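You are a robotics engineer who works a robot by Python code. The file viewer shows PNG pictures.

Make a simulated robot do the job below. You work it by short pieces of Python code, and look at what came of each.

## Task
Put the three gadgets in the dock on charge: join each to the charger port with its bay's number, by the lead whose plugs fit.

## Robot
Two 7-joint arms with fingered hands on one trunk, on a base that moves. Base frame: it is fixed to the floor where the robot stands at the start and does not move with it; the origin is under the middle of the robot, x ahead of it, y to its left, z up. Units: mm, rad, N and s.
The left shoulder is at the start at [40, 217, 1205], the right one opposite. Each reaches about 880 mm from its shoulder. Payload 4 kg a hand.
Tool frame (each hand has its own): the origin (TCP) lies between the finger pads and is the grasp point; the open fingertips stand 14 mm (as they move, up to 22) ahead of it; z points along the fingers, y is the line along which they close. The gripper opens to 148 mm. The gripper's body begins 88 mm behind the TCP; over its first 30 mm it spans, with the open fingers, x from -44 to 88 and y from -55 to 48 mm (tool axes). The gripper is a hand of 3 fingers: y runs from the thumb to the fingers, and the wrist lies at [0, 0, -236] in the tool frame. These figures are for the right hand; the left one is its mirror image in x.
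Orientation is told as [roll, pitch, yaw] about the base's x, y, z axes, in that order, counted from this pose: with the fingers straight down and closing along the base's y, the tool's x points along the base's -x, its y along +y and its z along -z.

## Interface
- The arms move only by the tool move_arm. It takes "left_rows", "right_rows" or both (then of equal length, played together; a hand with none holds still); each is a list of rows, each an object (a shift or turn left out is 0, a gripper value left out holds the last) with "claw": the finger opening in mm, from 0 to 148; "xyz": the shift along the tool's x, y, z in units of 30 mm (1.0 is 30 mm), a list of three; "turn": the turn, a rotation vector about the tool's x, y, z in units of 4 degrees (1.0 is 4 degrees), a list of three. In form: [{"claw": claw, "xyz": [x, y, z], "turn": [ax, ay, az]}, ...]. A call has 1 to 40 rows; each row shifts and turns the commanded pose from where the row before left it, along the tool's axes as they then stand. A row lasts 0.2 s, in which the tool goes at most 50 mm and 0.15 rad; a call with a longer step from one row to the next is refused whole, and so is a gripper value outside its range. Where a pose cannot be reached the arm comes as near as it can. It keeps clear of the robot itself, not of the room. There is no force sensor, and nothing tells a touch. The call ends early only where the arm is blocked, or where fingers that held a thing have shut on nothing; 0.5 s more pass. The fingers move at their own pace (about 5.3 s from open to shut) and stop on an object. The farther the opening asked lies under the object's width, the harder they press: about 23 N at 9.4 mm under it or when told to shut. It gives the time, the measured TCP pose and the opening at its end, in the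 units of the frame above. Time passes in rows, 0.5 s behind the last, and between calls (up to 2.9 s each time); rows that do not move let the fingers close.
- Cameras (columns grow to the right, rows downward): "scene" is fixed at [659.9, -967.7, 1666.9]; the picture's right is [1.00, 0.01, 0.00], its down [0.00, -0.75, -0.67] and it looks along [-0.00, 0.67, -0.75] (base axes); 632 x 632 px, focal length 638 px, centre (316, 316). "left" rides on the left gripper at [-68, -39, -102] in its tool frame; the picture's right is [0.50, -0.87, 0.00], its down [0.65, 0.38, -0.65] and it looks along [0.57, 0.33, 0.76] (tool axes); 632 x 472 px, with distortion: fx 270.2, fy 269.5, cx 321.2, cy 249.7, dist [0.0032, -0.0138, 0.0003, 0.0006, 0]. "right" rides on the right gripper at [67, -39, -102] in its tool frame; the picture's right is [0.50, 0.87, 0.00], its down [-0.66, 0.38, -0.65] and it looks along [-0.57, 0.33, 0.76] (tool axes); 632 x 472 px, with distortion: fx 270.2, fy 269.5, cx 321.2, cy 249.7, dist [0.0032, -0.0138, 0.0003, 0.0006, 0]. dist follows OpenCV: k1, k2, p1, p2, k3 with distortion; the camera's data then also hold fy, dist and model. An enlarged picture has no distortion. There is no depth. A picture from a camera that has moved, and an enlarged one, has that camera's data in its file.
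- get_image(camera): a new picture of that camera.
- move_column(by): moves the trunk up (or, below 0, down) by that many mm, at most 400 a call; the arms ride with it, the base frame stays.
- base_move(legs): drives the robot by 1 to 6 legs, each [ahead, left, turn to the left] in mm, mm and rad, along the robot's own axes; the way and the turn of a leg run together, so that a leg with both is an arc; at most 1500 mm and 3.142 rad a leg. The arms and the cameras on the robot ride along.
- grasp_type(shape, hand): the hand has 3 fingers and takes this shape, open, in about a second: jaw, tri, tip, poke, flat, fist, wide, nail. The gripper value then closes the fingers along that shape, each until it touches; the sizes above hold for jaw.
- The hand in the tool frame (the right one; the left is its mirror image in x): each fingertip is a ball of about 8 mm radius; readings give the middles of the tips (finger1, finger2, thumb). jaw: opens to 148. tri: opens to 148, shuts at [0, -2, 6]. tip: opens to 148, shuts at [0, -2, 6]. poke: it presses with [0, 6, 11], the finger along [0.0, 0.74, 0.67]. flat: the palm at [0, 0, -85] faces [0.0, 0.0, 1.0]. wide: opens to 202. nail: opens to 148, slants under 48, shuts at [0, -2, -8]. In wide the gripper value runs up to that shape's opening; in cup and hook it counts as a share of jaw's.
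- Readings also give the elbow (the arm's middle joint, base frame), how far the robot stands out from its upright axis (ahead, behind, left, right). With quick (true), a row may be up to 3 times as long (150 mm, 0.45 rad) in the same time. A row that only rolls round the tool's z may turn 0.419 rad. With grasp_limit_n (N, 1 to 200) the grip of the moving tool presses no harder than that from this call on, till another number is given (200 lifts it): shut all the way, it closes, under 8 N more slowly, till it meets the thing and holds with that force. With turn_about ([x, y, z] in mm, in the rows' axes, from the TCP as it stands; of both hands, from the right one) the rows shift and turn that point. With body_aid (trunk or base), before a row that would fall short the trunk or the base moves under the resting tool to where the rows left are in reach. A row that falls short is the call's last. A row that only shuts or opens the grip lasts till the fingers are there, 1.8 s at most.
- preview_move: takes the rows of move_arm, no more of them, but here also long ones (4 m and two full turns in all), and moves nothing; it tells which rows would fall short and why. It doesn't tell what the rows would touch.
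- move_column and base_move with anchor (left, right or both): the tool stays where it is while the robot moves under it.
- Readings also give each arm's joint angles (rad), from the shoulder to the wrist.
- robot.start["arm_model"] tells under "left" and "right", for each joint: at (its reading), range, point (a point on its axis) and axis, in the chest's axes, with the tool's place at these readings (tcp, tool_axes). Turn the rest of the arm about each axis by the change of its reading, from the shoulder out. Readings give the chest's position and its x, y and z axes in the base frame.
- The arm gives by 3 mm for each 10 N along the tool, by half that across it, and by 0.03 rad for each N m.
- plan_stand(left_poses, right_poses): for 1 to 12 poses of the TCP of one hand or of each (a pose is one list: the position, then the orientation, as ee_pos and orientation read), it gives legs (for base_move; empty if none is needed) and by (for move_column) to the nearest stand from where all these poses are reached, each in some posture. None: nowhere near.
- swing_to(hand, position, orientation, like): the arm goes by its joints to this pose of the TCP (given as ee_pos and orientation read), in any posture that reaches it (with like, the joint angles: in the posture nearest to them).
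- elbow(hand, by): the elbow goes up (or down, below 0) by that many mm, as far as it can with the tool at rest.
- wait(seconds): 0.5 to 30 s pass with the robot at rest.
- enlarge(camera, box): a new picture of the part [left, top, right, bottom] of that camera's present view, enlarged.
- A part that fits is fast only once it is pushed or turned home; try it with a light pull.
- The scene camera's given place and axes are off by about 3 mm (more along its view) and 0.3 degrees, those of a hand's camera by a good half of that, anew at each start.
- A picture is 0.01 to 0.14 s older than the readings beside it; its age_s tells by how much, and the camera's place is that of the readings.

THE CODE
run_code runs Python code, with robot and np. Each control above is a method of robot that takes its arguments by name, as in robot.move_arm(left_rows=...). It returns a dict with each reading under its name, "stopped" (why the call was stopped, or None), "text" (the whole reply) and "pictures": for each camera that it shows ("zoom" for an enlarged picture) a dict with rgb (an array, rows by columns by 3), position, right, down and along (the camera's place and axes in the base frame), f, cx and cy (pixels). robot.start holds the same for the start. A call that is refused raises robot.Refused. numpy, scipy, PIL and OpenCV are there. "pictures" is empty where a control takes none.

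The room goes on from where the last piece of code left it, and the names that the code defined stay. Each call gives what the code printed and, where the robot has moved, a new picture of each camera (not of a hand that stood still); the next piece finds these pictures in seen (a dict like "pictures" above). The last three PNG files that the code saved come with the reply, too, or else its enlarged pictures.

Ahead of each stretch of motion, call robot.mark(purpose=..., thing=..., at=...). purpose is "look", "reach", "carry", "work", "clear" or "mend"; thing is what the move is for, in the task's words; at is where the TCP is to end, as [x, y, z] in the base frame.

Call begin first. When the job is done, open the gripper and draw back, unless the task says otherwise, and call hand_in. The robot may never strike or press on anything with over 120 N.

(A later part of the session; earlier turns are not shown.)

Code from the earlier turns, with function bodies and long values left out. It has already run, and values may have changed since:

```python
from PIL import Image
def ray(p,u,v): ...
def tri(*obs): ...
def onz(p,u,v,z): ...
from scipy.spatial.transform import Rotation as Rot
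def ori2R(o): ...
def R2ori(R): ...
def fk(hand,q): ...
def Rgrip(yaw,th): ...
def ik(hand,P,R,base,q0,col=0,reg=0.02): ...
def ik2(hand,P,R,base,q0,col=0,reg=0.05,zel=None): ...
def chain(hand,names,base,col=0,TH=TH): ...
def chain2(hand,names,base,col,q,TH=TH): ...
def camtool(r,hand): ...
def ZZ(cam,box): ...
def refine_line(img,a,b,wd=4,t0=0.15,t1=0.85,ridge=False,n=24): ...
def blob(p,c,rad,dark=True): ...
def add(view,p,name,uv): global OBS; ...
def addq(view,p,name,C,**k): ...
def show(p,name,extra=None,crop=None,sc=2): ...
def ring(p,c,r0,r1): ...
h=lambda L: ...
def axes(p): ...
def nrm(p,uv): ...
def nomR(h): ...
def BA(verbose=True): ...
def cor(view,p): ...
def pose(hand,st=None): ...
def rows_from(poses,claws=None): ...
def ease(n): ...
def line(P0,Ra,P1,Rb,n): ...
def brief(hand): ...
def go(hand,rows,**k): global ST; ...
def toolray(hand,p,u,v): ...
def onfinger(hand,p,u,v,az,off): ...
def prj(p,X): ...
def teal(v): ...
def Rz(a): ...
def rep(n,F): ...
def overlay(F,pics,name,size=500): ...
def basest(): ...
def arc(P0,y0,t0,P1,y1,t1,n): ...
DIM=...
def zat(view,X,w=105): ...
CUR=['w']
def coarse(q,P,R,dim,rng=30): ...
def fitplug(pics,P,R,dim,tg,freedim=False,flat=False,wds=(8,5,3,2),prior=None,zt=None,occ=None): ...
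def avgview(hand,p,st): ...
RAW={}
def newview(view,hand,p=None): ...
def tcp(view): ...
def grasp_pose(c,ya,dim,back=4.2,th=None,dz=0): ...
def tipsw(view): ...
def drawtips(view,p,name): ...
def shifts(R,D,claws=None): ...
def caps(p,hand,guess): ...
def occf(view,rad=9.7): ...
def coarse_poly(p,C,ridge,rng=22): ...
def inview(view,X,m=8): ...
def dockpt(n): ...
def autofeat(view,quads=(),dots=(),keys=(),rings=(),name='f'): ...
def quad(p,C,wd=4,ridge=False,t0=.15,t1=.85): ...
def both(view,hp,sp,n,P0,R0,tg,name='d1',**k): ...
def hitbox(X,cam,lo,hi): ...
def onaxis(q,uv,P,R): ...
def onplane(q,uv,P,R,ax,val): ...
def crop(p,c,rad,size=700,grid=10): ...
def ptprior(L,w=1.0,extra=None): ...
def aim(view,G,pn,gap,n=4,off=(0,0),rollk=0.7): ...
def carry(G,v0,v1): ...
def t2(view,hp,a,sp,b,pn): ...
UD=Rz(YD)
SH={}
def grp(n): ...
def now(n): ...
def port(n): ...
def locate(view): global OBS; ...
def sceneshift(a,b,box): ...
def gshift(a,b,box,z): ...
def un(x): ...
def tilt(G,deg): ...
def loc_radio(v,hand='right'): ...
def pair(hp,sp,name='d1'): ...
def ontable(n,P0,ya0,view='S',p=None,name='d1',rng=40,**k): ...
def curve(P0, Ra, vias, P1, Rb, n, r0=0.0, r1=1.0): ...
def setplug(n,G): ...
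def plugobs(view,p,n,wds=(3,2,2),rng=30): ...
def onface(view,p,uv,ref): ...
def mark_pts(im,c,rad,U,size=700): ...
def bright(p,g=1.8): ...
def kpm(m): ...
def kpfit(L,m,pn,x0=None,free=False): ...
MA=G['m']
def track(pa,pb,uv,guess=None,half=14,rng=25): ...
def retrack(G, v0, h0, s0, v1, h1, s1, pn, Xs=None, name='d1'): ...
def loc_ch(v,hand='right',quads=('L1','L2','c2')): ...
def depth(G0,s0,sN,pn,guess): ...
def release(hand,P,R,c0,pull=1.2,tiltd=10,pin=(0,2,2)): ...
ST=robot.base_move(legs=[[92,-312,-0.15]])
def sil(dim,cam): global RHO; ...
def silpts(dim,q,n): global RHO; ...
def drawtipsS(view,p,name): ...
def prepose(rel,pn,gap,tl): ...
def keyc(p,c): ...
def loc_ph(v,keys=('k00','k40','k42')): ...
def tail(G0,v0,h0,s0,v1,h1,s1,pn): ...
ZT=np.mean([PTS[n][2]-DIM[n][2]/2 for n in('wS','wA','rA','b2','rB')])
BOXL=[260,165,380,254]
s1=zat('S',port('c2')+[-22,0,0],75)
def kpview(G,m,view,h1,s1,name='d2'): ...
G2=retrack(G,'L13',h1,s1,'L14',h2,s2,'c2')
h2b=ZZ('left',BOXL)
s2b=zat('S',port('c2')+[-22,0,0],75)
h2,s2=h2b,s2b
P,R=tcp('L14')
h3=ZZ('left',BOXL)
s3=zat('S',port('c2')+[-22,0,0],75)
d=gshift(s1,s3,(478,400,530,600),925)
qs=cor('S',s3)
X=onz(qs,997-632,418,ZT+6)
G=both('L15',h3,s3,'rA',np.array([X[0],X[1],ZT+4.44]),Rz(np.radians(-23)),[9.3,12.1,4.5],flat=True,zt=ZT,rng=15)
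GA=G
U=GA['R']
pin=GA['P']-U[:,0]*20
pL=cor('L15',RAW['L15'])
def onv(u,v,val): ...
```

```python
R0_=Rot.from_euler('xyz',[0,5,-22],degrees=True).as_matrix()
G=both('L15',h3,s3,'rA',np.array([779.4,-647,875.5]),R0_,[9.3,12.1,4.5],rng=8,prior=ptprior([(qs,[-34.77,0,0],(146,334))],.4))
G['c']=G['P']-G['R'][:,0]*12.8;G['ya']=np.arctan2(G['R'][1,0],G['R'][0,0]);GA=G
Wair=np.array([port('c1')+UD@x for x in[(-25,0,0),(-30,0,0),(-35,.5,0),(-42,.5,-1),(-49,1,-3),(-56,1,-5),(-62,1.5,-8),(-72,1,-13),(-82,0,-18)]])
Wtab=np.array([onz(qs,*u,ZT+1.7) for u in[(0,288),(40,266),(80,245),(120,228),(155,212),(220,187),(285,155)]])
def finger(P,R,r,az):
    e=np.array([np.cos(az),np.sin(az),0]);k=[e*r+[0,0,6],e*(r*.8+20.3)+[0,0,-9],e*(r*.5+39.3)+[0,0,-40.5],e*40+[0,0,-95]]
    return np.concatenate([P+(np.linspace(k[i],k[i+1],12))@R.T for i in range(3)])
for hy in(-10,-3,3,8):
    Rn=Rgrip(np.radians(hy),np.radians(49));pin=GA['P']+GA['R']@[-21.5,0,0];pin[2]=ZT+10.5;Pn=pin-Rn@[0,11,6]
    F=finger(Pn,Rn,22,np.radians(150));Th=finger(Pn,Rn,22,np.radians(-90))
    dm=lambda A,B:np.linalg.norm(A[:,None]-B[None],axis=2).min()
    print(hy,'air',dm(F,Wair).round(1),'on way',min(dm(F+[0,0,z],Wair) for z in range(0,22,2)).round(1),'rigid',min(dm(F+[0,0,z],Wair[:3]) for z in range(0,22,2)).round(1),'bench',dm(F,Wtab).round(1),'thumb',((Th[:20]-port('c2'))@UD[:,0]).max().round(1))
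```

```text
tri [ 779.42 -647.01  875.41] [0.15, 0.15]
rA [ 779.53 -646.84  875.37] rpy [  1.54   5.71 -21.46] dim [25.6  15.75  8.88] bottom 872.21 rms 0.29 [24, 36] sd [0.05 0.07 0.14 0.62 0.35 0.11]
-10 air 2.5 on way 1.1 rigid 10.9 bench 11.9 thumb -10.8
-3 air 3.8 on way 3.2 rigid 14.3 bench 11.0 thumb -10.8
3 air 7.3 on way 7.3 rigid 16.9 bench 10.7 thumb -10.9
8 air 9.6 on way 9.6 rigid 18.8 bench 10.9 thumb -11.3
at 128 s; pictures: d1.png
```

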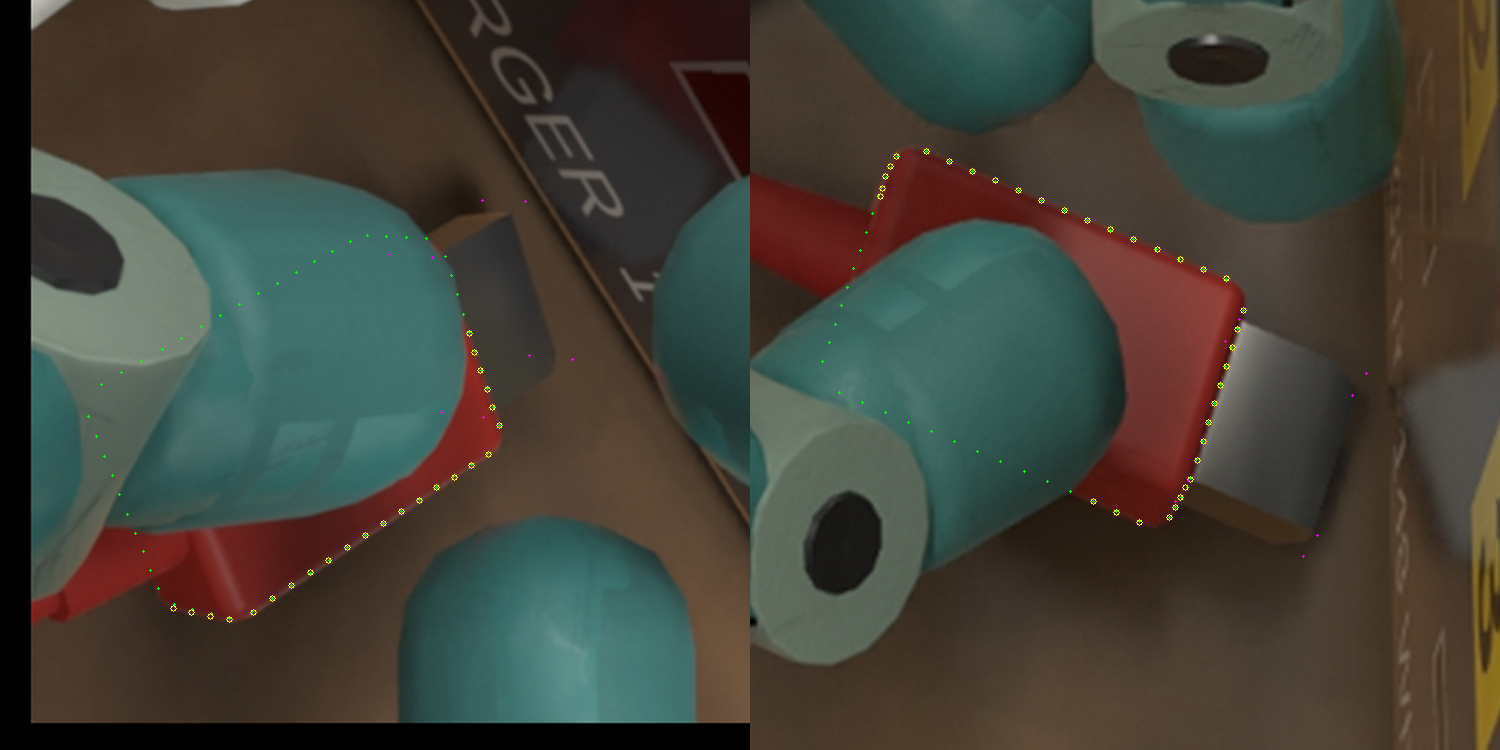

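```python
import inspect
s=robot.get_image(camera='scene')['pictures']['scene'];h=robot.get_image(camera='left')['pictures']['left']
pair(h,s,'d1')
a=ZZ('left',BOXL);b=zat('S',GA['P'],90)
pair(a,b,'d2')
print(pose('left'),tipsw('L15'),GA['P'],GA['R'])
```

```text
(array([ 764. , -640.6,  909.6]), array([[-0.07, -0.7 ,  0.71],
       [-1.  ,  0.05, -0.05],
       [ 0.  , -0.71, -0.71]])) [[ 762.95 -628.67  899.63]
 [ 762.02 -652.26  900.03]
 [ 778.6  -642.4   915.79]] [ 779.53 -646.84  875.37] [[ 0.93  0.37  0.08]
 [-0.36  0.93 -0.06]
 [-0.1   0.03  0.99]]
at 128 s; pictures: d1.png, d2.png
```

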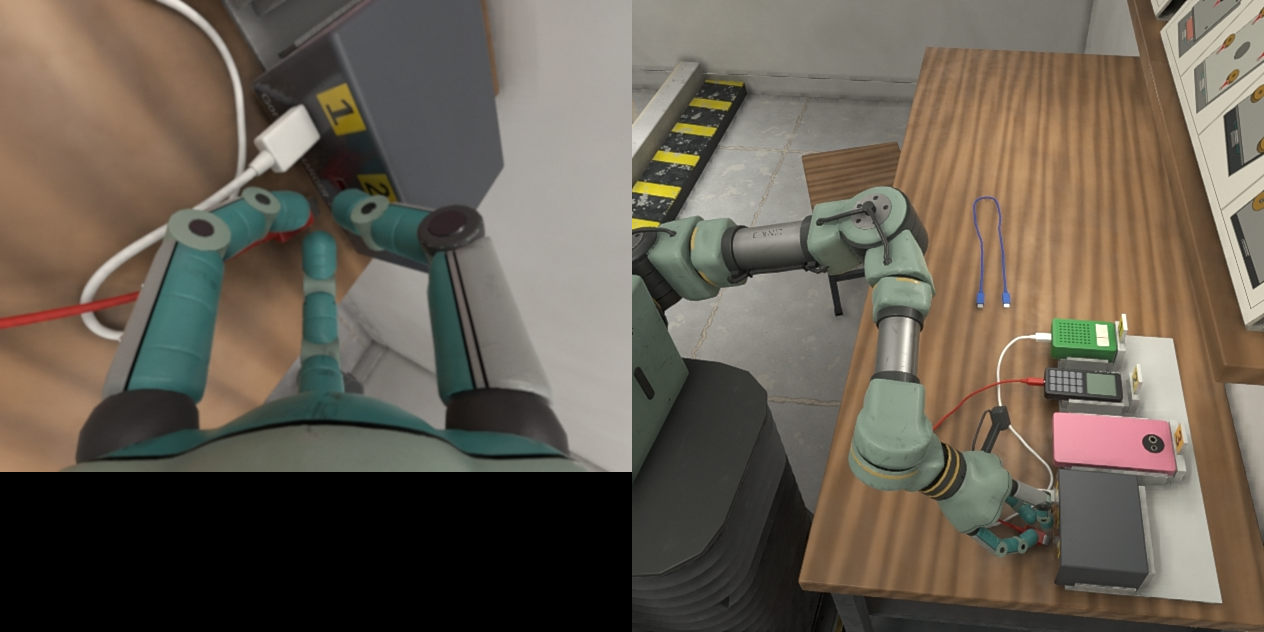

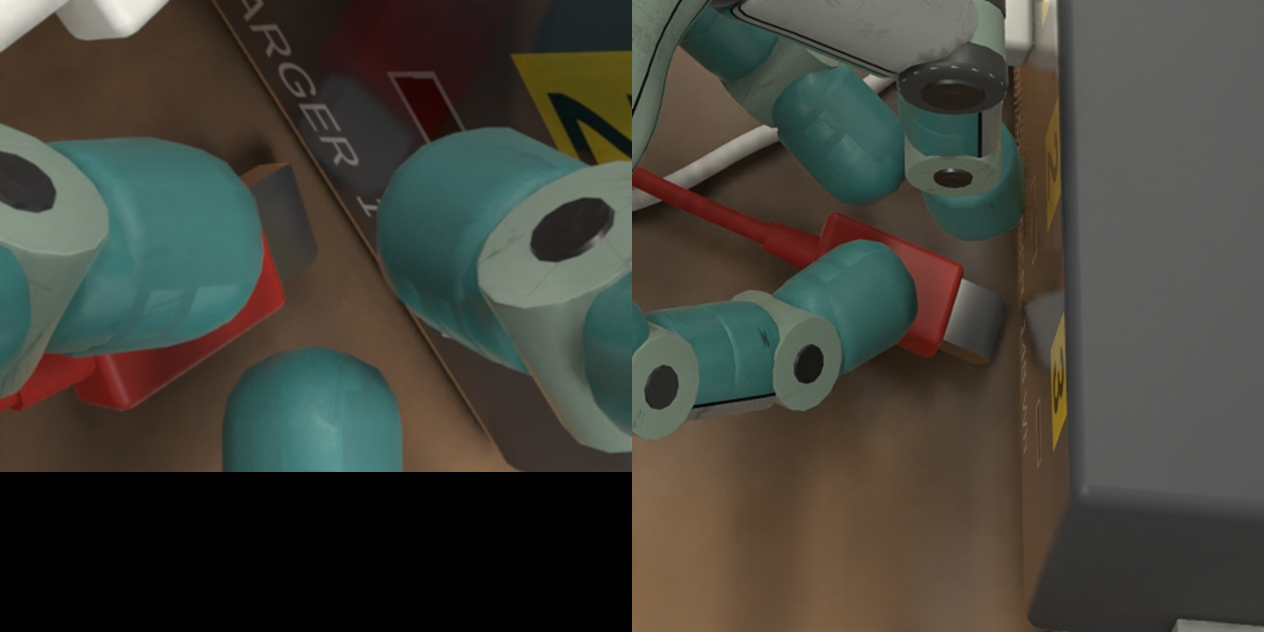

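```python
P0,R0=tcp('L15')
Rn=Rgrip(np.radians(4),np.radians(49.5))
pin=GA['P']+GA['R']@[-21.5,0,0];pin[2]=ZT+11
Pn=pin-Rn@[0,11,6]
print(P0,Pn,pin)
ps=[(P0,R0)]
rv=Rot.from_matrix(R0.T@Rn).as_rotvec()
for s,t,zz in[(0.4,.25,0.0),(0.85,.55,0.04),(1.1,.85,.15),(1.15,1,.35),(1.1,1,.62),(1.03,1,.87),(1,1,1)]:
    X=P0+(Pn-P0)*[s,s,zz];ps.append((X,R0@Rot.from_rotvec(rv*t).as_matrix()))
print(np.array(Wair).shape,np.array(Wtab).shape)
for (P,R),c in zip(ps,[13,13,17,23,28.5,28.5,28.5,28.5]):
    r=13.2+(c-13)*0.6
    F=[finger(P,R,r,a) for a in np.radians([150,30,-90])]
    dW=min(np.linalg.norm(f[:,None]-np.array(Wair)[None],axis=2).min() for f in F)
    dT=min(np.linalg.norm(f[:,None]-np.array(Wtab)[None],axis=2).min() for f in F)
    th=-((F[2]-port('c2'))@UD[:,0]).max()
    print(P,'air %.1f tab %.1f thumb %.1f'%(dW,dT,th),((np.array([F[0][0],F[1][0]])-GA['P'])@GA['R']).round(1).tolist())
rowsA=rows_from(ps,[28.5]*7)
print(robot.preview_move(left_rows=rowsA)['text'])
print(ST['left_fingertips'])
Image.fromarray(zat('S',GA['P']+[-30,20,0],150)['rgb']).save('d1.png')
```

```text
[ 764.35 -640.64  909.87] [ 762.19 -638.84  894.02] [ 759.62 -639.02  881.76]
(9, 3) (7, 3)
[ 764.35 -640.64  909.87] air 14.4 tab 32.1 thumb 12.2 [[-22.6, 11.6, 23.1], [-15.8, -10.2, 24.5]]
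[ 763.49 -639.92  909.87] air 14.7 tab 31.7 thumb 13.6 [[-23.9, 11.9, 23.0], [-16.3, -9.6, 24.4]]
[ 762.52 -639.11  909.24] air 13.1 tab 29.6 thumb 14.1 [[-26.7, 13.8, 21.1], [-16.7, -11.3, 22.8]]
[ 761.98 -638.66  907.5 ] air 10.7 tab 25.8 thumb 13.1 [[-29.7, 16.1, 17.6], [-16.2, -14.2, 19.8]]
[ 761.87 -638.56  904.32] air 8.4 tab 20.9 thumb 11.2 [[-31.8, 18.0, 12.9], [-15.1, -17.1, 15.5]]
[ 761.98 -638.66  900.04] air 7.9 tab 16.7 thumb 11.1 [[-31.2, 17.9, 8.7], [-14.6, -17.3, 11.3]]
[ 762.13 -638.78  896.08] air 7.9 tab 12.9 thumb 10.9 [[-30.7, 17.7, 4.8], [-14.0, -17.4, 7.4]]
[ 762.19 -638.84  894.02] air 7.5 tab 10.9 thumb 10.9 [[-30.4, 17.6, 2.7], [-13.7, -17.5, 5.3]]
every row is in reach
left fingertips at the last pose, as now bent (base frame): [[760.0, -626.0, 882.0], [762.0, -650.0, 883.0], [776.0, -637.0, 900.0]]
[[-11.9, 8.8, 5.6], [11.7, 8.1, 5.9], [0.8, -14.3, 6.0]]
at 128 s; pictures: scene, d1.png
```

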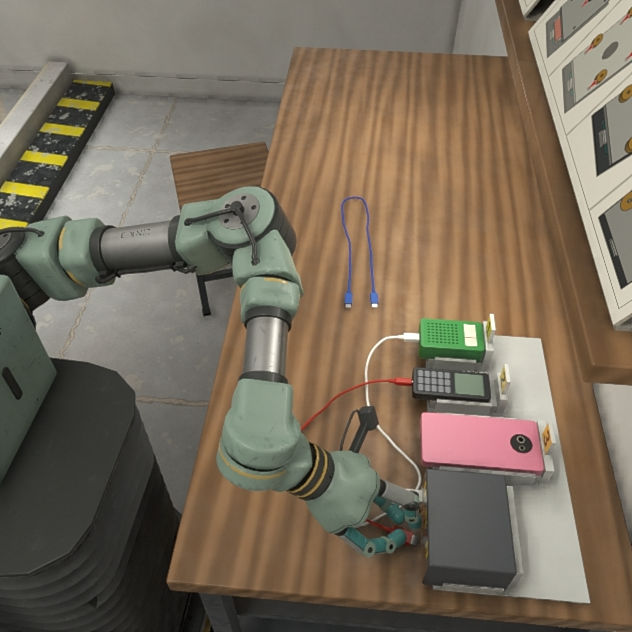

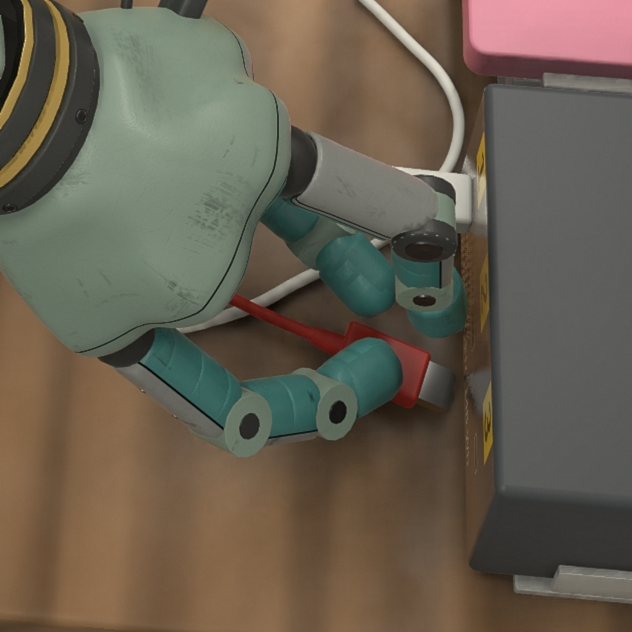

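```python
robot.mark(purpose='mend',thing='fallen wide plug of the red lead',at=Pn.tolist())
go('left',rowsA)
loc_ch('L16','left',('L1',))
sA=zat('S',GA['P']+[-12,5,0],70);hA=ZZ('left',[250,150,390,254])
pair(hA,sA)
print(tcp('L16')[0],((tipsw('L16')-GA['P'])@GA['R']).round(1),tipsw('L16'))
```

```text
t 129.3 stop None pos [761.8, -638.5, 893.8] ori [-0.862, 0.002, 1.639] open 28.2 
 tips [[-18.7, 10.7, 5.9], [19.7, 12.1, 5.5], [0.0, -22.6, 6.7]] q [1.923, 0.023, -1.957, 1.639, -2.604, 1.693, 1.422] el [561.9, -386.0, 1141.9] chest [155.6, -529.5, 1025.7]
locate L16 4 max 0.8 [ 0.35 -0.3   0.02 -0.27  0.5  -0.13]
[ 762.43 -638.91  894.39] [[-29.6  17.    3.6]
 [-14.3 -18.1   5.4]
 [ -4.1  10.5  31.3]] [[ 758.67 -620.45  882.38]
 [ 760.1  -658.85  881.67]
 [ 782.17 -637.52  907.19]]
at 129 s; pictures: scene, left, d1.png
```

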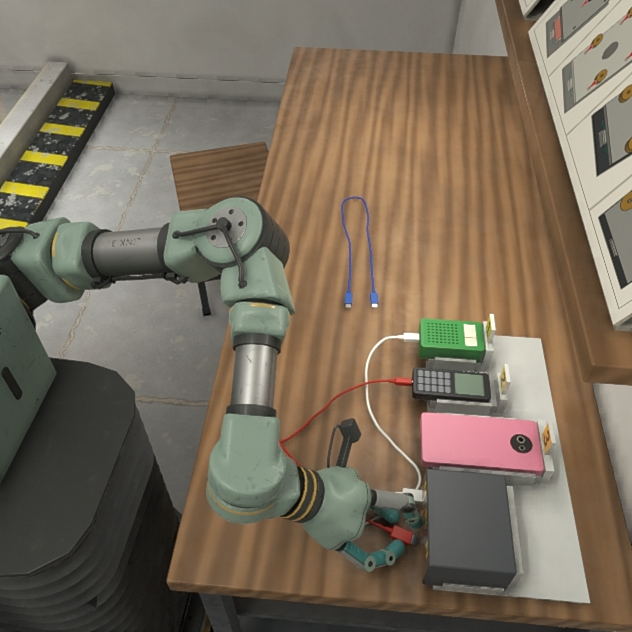

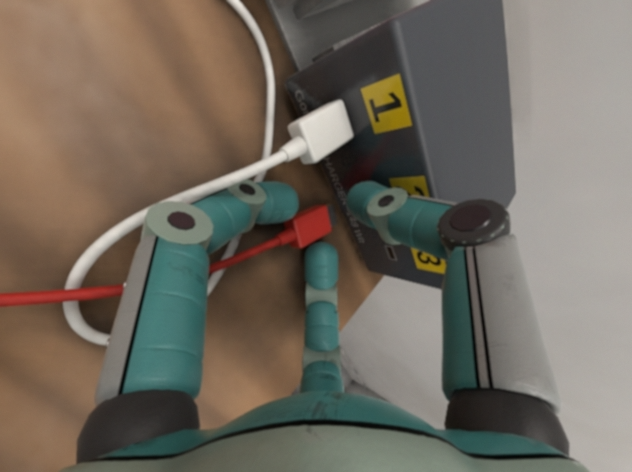

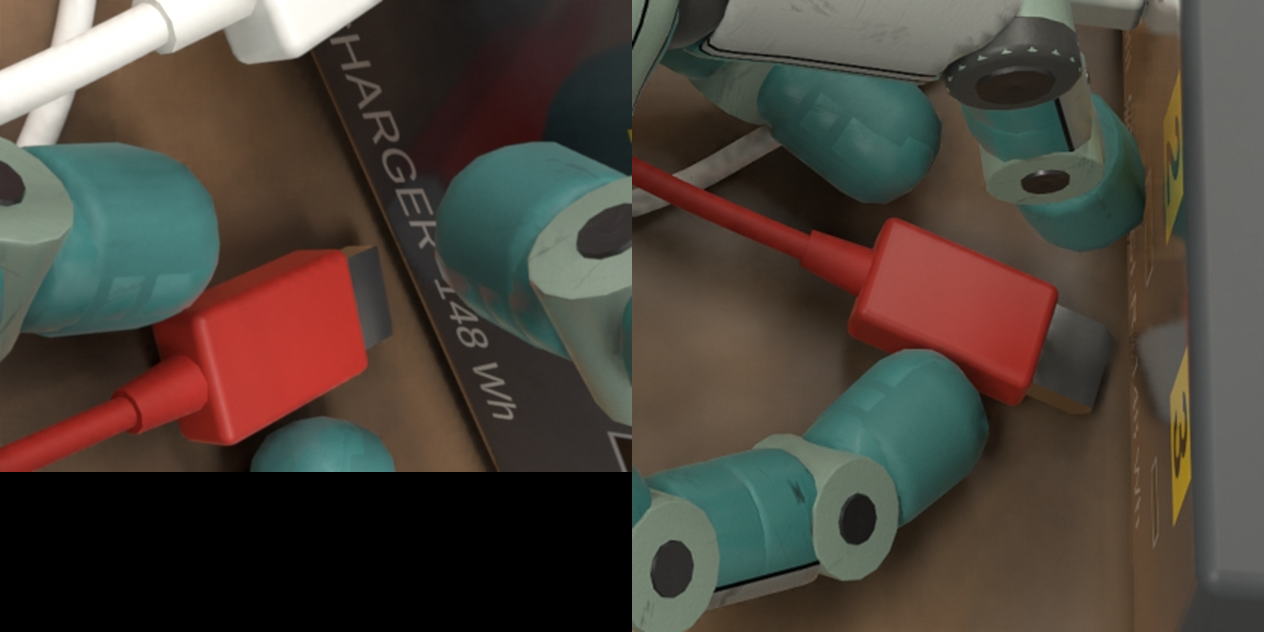

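```python
P0,R0=tcp('L16');tp=tipsw('L16');f1=np.array(ST['left_fingertips'][0])
Rn=Rgrip(np.radians(-3),np.radians(49));Pn=np.array([757.9,-631.8,881.6])-Rn@f1
ps=line(P0,R0,Pn,Rn,5)
for (P,R) in ps:
    F=[finger(P,R,22.5,a) for a in np.radians([150,30,-90])]
    dW=min(np.linalg.norm(f[:,None]-np.array(Wair)[None],axis=2).min() for f in F)
    print(P,'air %.1f thumb %.1f'%(dW,-((F[2]-port('c2'))@UD[:,0]).max()))
robot.mark(purpose='mend',thing='fallen wide plug of the red lead',at=Pn.tolist())
go('left',rows_from(ps))
loc_ch('L17','left',('L1',))
sA=zat('S',GA['P']+[-12,0,0],70);hA=ZZ('left',[250,150,390,254])
pair(hA,sA)
print(tcp('L17')[0],tipsw('L17'))
```

```text
[ 762.43 -638.91  894.39] air 7.8 thumb 10.6
[ 761.98 -640.69  894.26] air 8.6 thumb 10.9
[ 761.32 -643.31  894.07] air 9.7 thumb 11.2
[ 760.59 -646.21  893.86] air 11.2 thumb 11.6
[ 759.93 -648.83  893.67] air 12.4 thumb 12.0
[ 759.48 -650.61  893.55] air 13.3 thumb 12.3
t 130.8 stop None pos [758.1, -650.1, 891.4] ori [-0.857, -0.006, 1.524] open 28.1 
 tips [[-18.7, 10.7, 5.9], [19.7, 12.1, 5.5], [0.0, -22.6, 6.7]] q [1.913, 0.052, -1.939, 1.679, -2.618, 1.618, 1.382] el [568.7, -374.7, 1142.1] chest [155.6, -529.4, 1025.7]
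locate L17 4 max 2.3 [-0.92 -1.22  0.42  0.51 -0.63 -0.67]
[ 758.43 -648.61  891.23] [[ 756.75 -629.73  879.41]
 [ 753.77 -668.03  878.35]
 [ 778.27 -649.6   903.93]]
at 131 s; pictures: scene, left, d1.png
```

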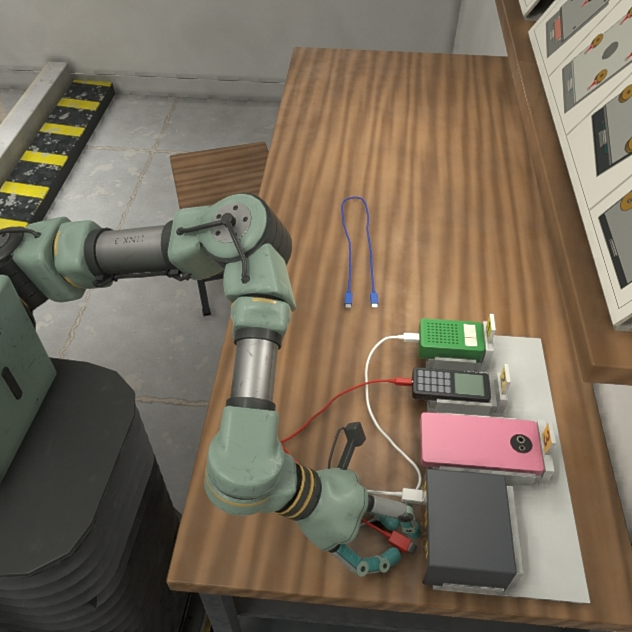

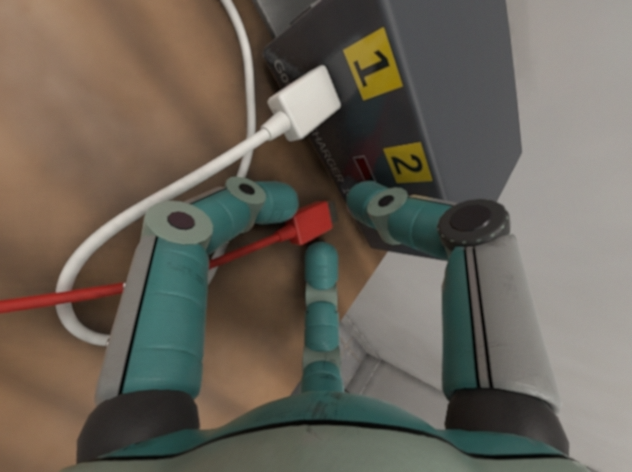

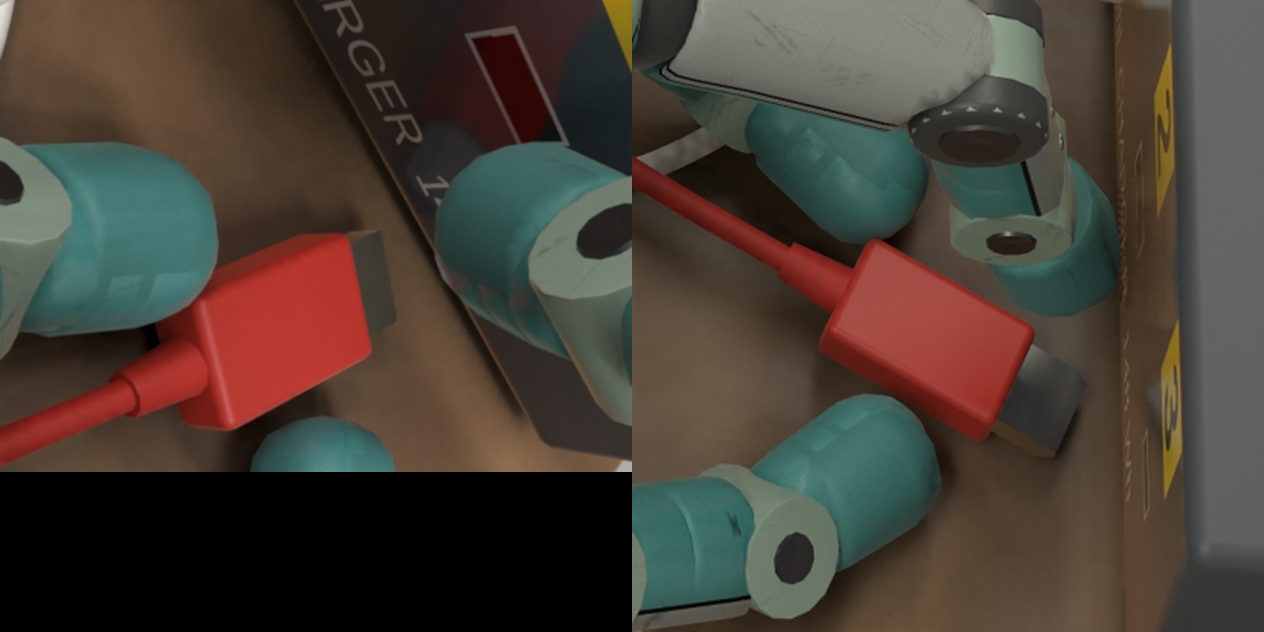

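```python
GA2=both('L17',hA,sA,'rA',np.array([775.5,-656,875.3]),Rz(np.radians(-30))@Rot.from_euler('y',5,degrees=True).as_matrix(),[9.3,12.1,4.5],name='d2')
print(((tipsw('L17')-GA2['P'])@GA2['R']).round(1))
print(np.array(Wair).round(1),np.array(Wtab).round(1))
a=ZZ('left',[0,80,400,379]);b=zat('S',GA['P']+[-30,20,0],150);pair(a,b)
```

```text
tri [ 775.3  -656.25  874.07] [0.67, 0.67]
rA [ 775.18 -656.45  872.9 ] rpy [ -1.12  11.59 -29.78] dim [25.6  15.75  8.88] bottom 871.04 rms 0.39 [39, 26] sd [0.06 0.08 0.1  0.27 0.22 0.12]
[[-30.   14.    0.8]
 [-13.7 -20.7   2.4]
 [ -6.9   6.9  30.4]]
[[ 769.9 -601.2  902.7]
 [ 764.9 -600.8  902.7]
 [ 760.  -599.9  902.7]
 [ 753.  -599.4  901.7]
 [ 746.  -598.3  899.7]
 [ 739.1 -597.7  897.7]
 [ 733.1 -596.8  894.7]
 [ 723.1 -596.5  889.7]
 [ 713.1 -596.7  884.7]] [[ 726.1 -624.6  872.5]
 [ 732.4 -621.   872.5]
 [ 738.8 -617.6  872.5]
 [ 745.1 -614.8  872.5]
 [ 750.7 -612.1  872.5]
 [ 761.1 -607.9  872.5]
 [ 771.6 -602.6  872.5]]
at 131 s; pictures: d2.png, d1.png
```

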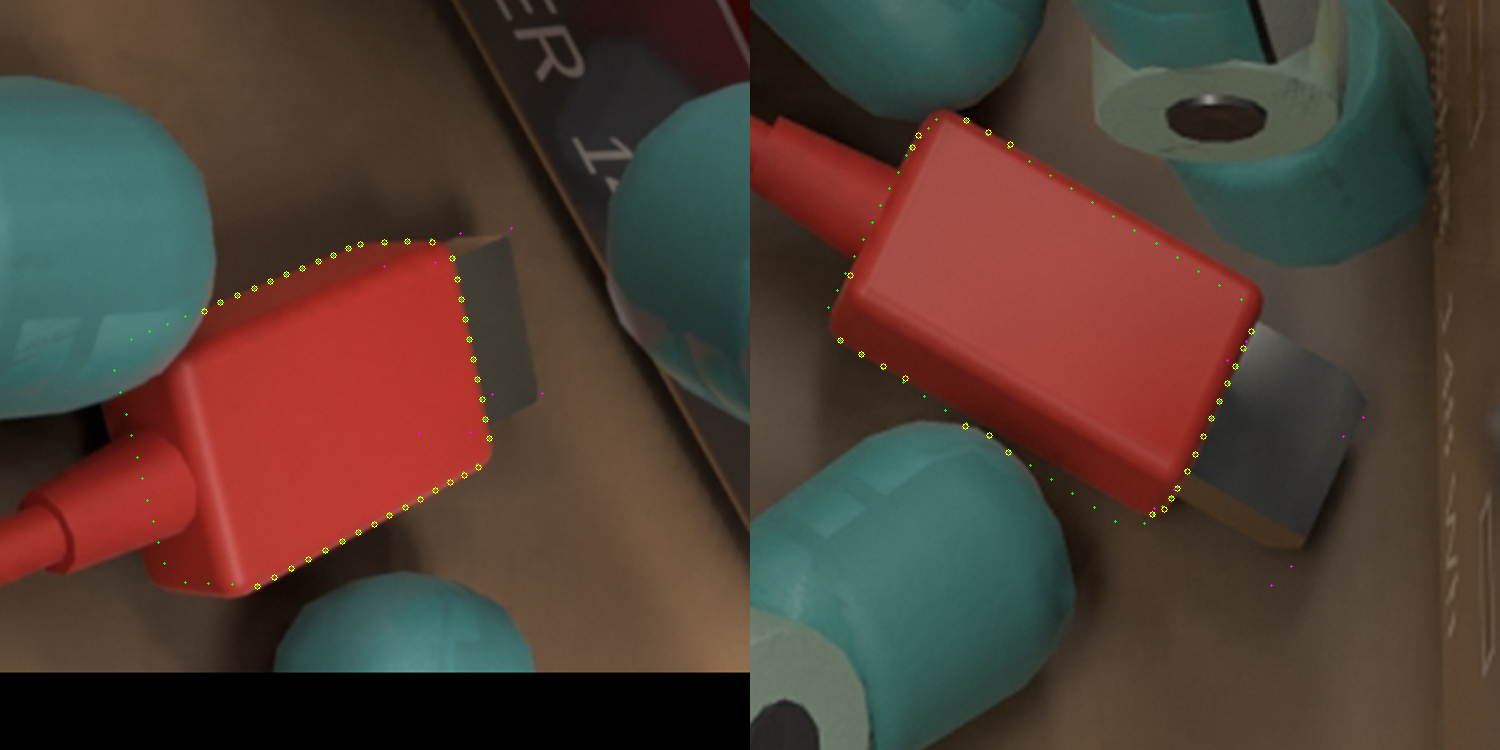

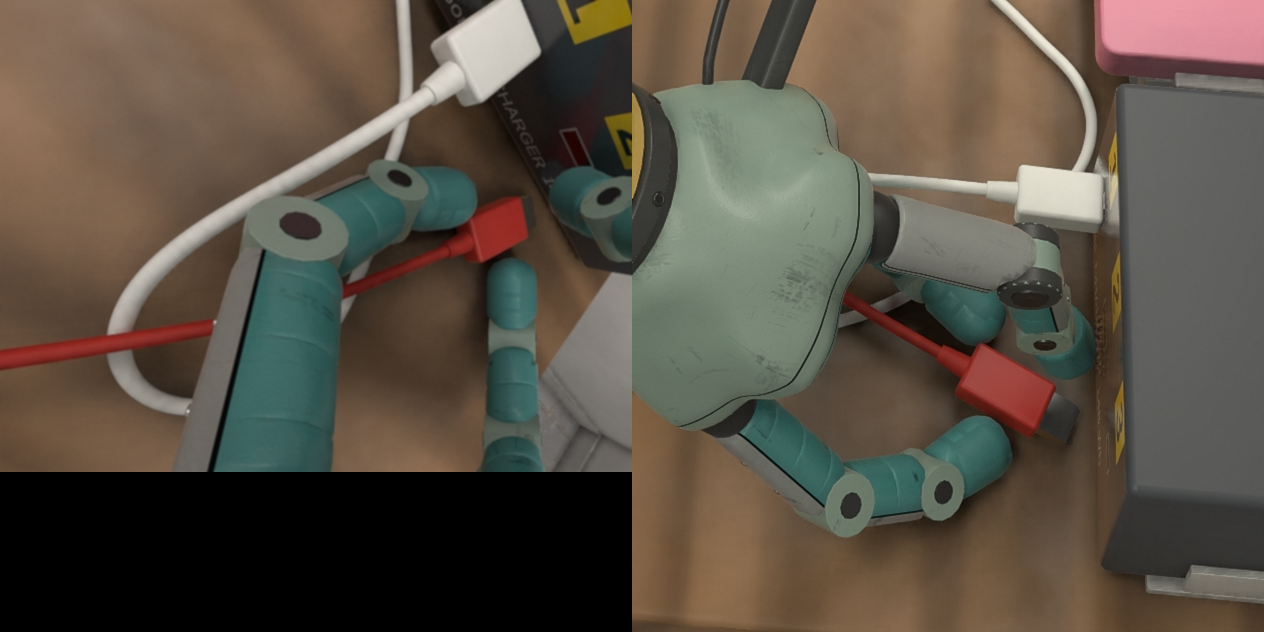

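```python
newview('L17','left');autofeat('L17',quads=['L1','L2'],name='f');locate('L17')
print(tcp('L17')[0],tipsw('L17'))
kpview(GA2,MA,'L17',hA,sA)
```

```text
locate L17 8 max 5.0 [ 0.67 -1.78  1.21  0.91  1.33 -1.95]
[ 760.16 -649.65  891.75] [[ 758.46 -630.79  879.89]
 [ 755.53 -669.1   878.9 ]
 [ 779.99 -650.59  904.46]]
at 131 s; pictures: f.png, d2.png
```

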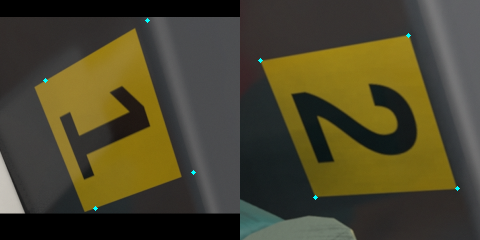

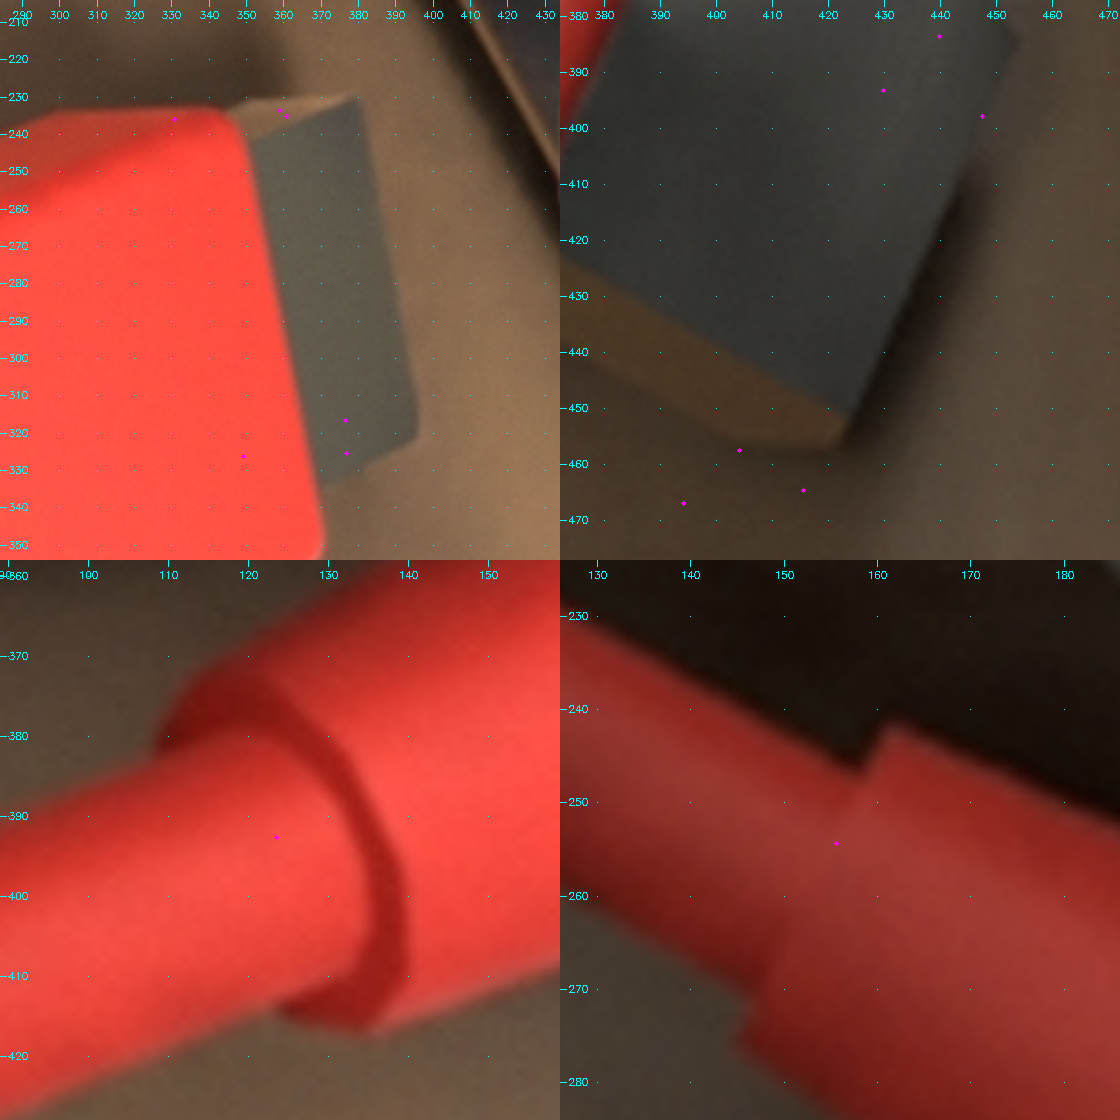

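```python
newview('L17','left');autofeat('L17',quads=['L2','c2'],name='f');locate('L17')
print(tcp('L17')[0],tipsw('L17'))
qh,qs=cor('L17',hA),cor('S',sA)
L=[(qh,'tl',np.array([380.3,230.])),(qh,'tr',np.array([396.5,321.])),(qh,'s',np.array([124.,394.5])),(qs,'tl',np.array([454.5,384.5])),(qs,'tr',np.array([424.,451.5])),(qs,'crb',np.array([405.,456.5])),(qs,'s',np.array([153.5,258.5]))]
GA2=kpfit(L,MA,'c2');GA2['dim']=np.array(DIM['rA']);print(GA2['P'],Rot.from_matrix(GA2['R']).as_euler('xyz',degrees=True))
kpview(GA2,MA,'L17',hA,sA)
print(((tipsw('L17')-GA2['P'])@GA2['R']).round(1))
W=np.array(Wair);Wd=np.concatenate([np.linspace(W[i],W[i+1],6) for i in range(len(W)-1)])
for th in(35,42,49):
  for ya in(-10,-15,-20,-25,-30):
    Rn=Rgrip(np.radians(ya),np.radians(th));pin=GA2['P']+GA2['R']@[-21,0,0];pin[2]=ZT+9;Pn=pin-Rn@[0,10,6]
    F=[finger(Pn,Rn,20,a) for a in np.radians([150,30,-90])]
    D=np.linalg.norm(F[0][:,None]-Wd[None],axis=2)
    # sideways shift the cord would need
    need=0
    for sft in np.arange(30,-1,-1):
        if np.linalg.norm(F[0][:,None]-(Wd[12:]+[0,sft,0])[None],axis=2).min()<10: need=sft+1;break
    print(th,ya,'air %.1f at x=%.0f rigid %.1f need %d thumb %.1f'%(D.min(),Wd[D.min(0).argmin()][0],D[:,:13].min(),need,-((F[2]-port('c2'))@UD[:,0]).max()))
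```

```text
locate L17 8 max 2.2 [ 0.42 -1.48 -0.1   1.49  0.05 -0.06]
[ 759.33 -648.82  892.51] [[ 757.66 -629.94  880.69]
 [ 754.69 -668.24  879.62]
 [ 779.15 -649.81  905.23]]
tip [ -6.71 -20.24 -28.04] rpy [ -0.84   6.01 -24.15] res 7.8 
[ 775.54 -656.3   875.43] [ -0.84   6.01 -28.73]
[[-28.7  14.5   2.5]
 [-12.9 -20.5   2.6]
 [ -3.1   7.   29.8]]
35 -10 air 7.4 at x=738 rigid 22.1 need 3 thumb 5.0
35 -15 air 5.1 at x=740 rigid 18.9 need 6 thumb 5.4
35 -20 air 3.2 at x=743 rigid 15.6 need 9 thumb 5.9
35 -25 air 1.7 at x=746 rigid 12.2 need 12 thumb 6.7
35 -30 air 1.3 at x=750 rigid 8.9 need 14 thumb 7.7
42 -10 air 6.6 at x=734 rigid 24.3 need 4 thumb 9.9
42 -15 air 3.5 at x=737 rigid 21.4 need 8 thumb 10.2
42 -20 air 1.3 at x=740 rigid 18.3 need 12 thumb 10.7
42 -25 air 1.6 at x=743 rigid 15.3 need 15 thumb 11.4
42 -30 air 3.3 at x=747 rigid 12.2 need 19 thumb 12.2
49 -10 air 5.0 at x=729 rigid 26.4 need 6 thumb 14.6
49 -15 air 2.2 at x=731 rigid 23.8 need 10 thumb 14.8
49 -20 air 1.3 at x=736 rigid 21.1 need 15 thumb 15.2
49 -25 air 4.3 at x=739 rigid 18.3 need 19 thumb 15.8
49 -30 air 6.4 at x=743 rigid 15.6 need 21 thumb 16.4
at 131 s; pictures: f.png, d2.png
```

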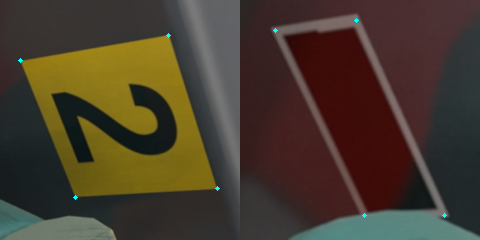

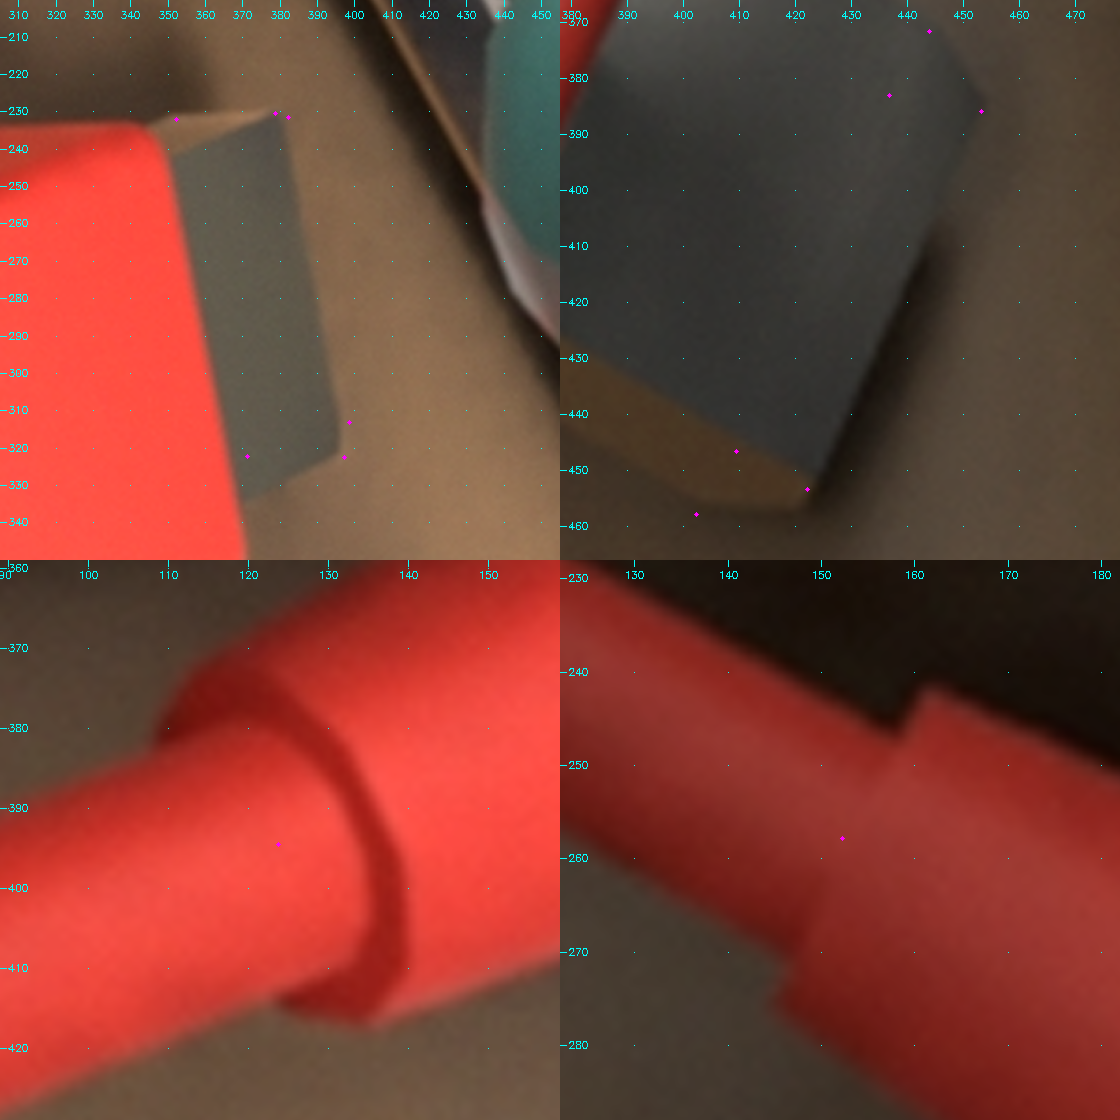

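```python
P0,R0=tcp('L17');f1=np.array(ST['left_fingertips'][0]);T0=tipsw('L17')[0];Pv=np.array([695,-612,0.])
ps=[(P0,R0)]
for a,ya,th in[(2,-4,48.7),(5.5,-7,48),(10,-12,47),(14.5,-18,45.5),(18.5,-25,44.5),(21.5,-32,43.5),(23,-37,43),(23.5,-40,43)]:
    T=Pv+Rz(-np.radians(a))@(T0-Pv);T[2]=881.7;R=Rgrip(np.radians(ya),np.radians(th));ps.append((T-R@f1,R))
for (P,R) in ps:
    F=[finger(P,R,22.5,a) for a in np.radians([150,30,-90])]
    print(P,P+R@f1,'air %.1f tab %.1f thumb %.1f'%(np.linalg.norm(F[0][:,None]-Wd[None],axis=2).min(),np.linalg.norm(F[0][:,None]-np.array(Wtab)[None],axis=2).min(),-((F[2]-port('c2'))@UD[:,0]).max()))
rowsA=rows_from(ps);print(robot.preview_move(left_rows=rowsA)['text'])
print(onz(cor('S',s),400,598,ZT))
```

```text
[ 759.33 -648.82  892.51] [ 757.66 -629.94  880.69] air 11.4 tab 11.3 thumb 12.7
[ 758.31 -650.95  893.63] [ 756.99 -632.12  881.7 ] air 12.9 tab 12.8 thumb 13.4
[ 756.13 -654.76  893.6 ] [ 755.65 -635.86  881.7 ] air 14.8 tab 13.2 thumb 15.1
[ 752.62 -659.46  893.55] [ 753.59 -640.55  881.7 ] air 16.6 tab 14.3 thumb 18.2
[ 748.52 -663.86  893.47] [ 751.17 -645.06  881.7 ] air 17.9 tab 16.2 thumb 21.6
[ 743.99 -667.32  893.41] [ 748.73 -648.9   881.7 ] air 18.1 tab 17.6 thumb 26.0
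[ 739.95 -669.48  893.35] [ 746.72 -651.66  881.7 ] air 17.5 tab 18.8 thumb 30.4
[ 737.45 -670.22  893.31] [ 745.67 -653.    881.7 ] air 16.5 tab 19.7 thumb 33.5
[ 736.2  -670.21  893.31] [ 745.31 -653.44  881.7 ] air 15.3 tab 20.1 thumb 35.4
every row is in reach
left fingertips at the last pose, as now bent (base frame): [[745.0, -654.0, 881.0], [720.0, -684.0, 881.0], [751.0, -684.0, 903.0]]
Traceback (most recent call last):
  File "code110", line 9, in <module>
    print(onz(cor('S',s),400,598,ZT))
              ~~~^^^^^^^
  File "code16", line 4, in cor
    C,A=CAM[view];q=dict(p);q['position']=C;q['right'],q['down'],q['along']=A.T;return q
                    ~~~~^^^
TypeError: 'int' object is not iterable
at 131 s; pictures: scene
```

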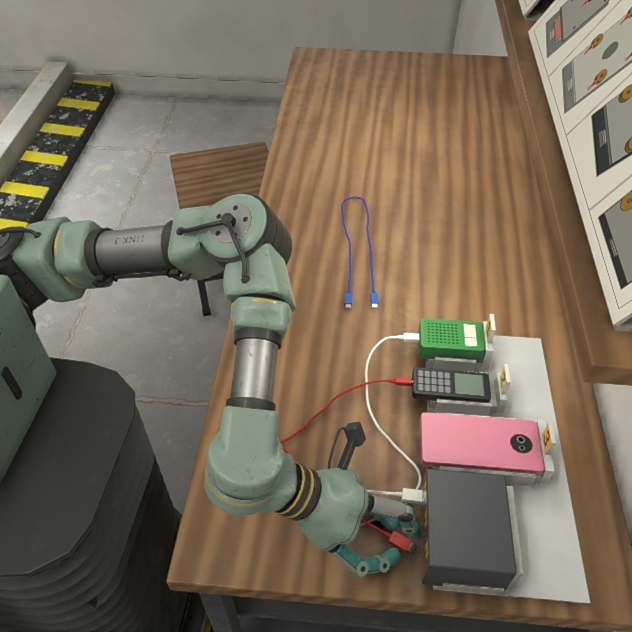

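```python
ps=[(P0,R0)]
for a,ya,th in[(2,-4.5,48.7),(5.5,-8,48),(9.5,-14,47),(13.5,-21,45.5),(16.8,-28,44.5),(19,-34,43.5),(20,-38,43)]:
    T=Pv+Rz(-np.radians(a))@(T0-Pv);T[2]=881.7;R=Rgrip(np.radians(ya),np.radians(th));ps.append((T-R@f1,R))
for (P,R) in ps:
    F=[finger(P,R,22.5,a) for a in np.radians([150,30,-90])]
    print('%.1f'%np.linalg.norm(F[0][:,None]-Wd[None],axis=2).min(),end=' ')
robot.mark(purpose='mend',thing='fallen wide plug of the red lead',at=ps[-1][0].tolist())
go('left',rows_from(ps))
newview('L18','left');autofeat('L18',quads=['L2','c2','L3'],name='f');locate('L18')
sA=zat('S',tcp('L18')[0]+[5,-5,-17],70);hA=ZZ('left',[250,150,390,254])
pair(hA,sA)
print(tcp('L18')[0],tipsw('L18'))
```

```text
11.4 12.6 14.2 14.9 15.2 15.0 14.2 13.2 t 132.8 stop None pos [739.0, -668.5, 891.9] ori [-0.751, 0.005, 0.905] open 28.1 
 tips [[-18.7, 10.7, 5.9], [19.7, 12.1, 5.5], [0.0, -22.6, 6.7]] q [1.836, 0.286, -1.798, 1.759, -2.356, 1.143, 0.869] el [579.9, -293.9, 1112.2] chest [155.7, -529.0, 1025.8]
locate L18 12 max 5.3 [-0.04 -0.54 -0.88  1.53  0.13  0.37]
[ 739.76 -667.68  893.36] [[ 748.3  -650.66  881.67]
 [ 723.6  -680.1   881.14]
 [ 756.38 -680.64  903.92]]
at 133 s; pictures: scene, left, f.png, d1.png
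```

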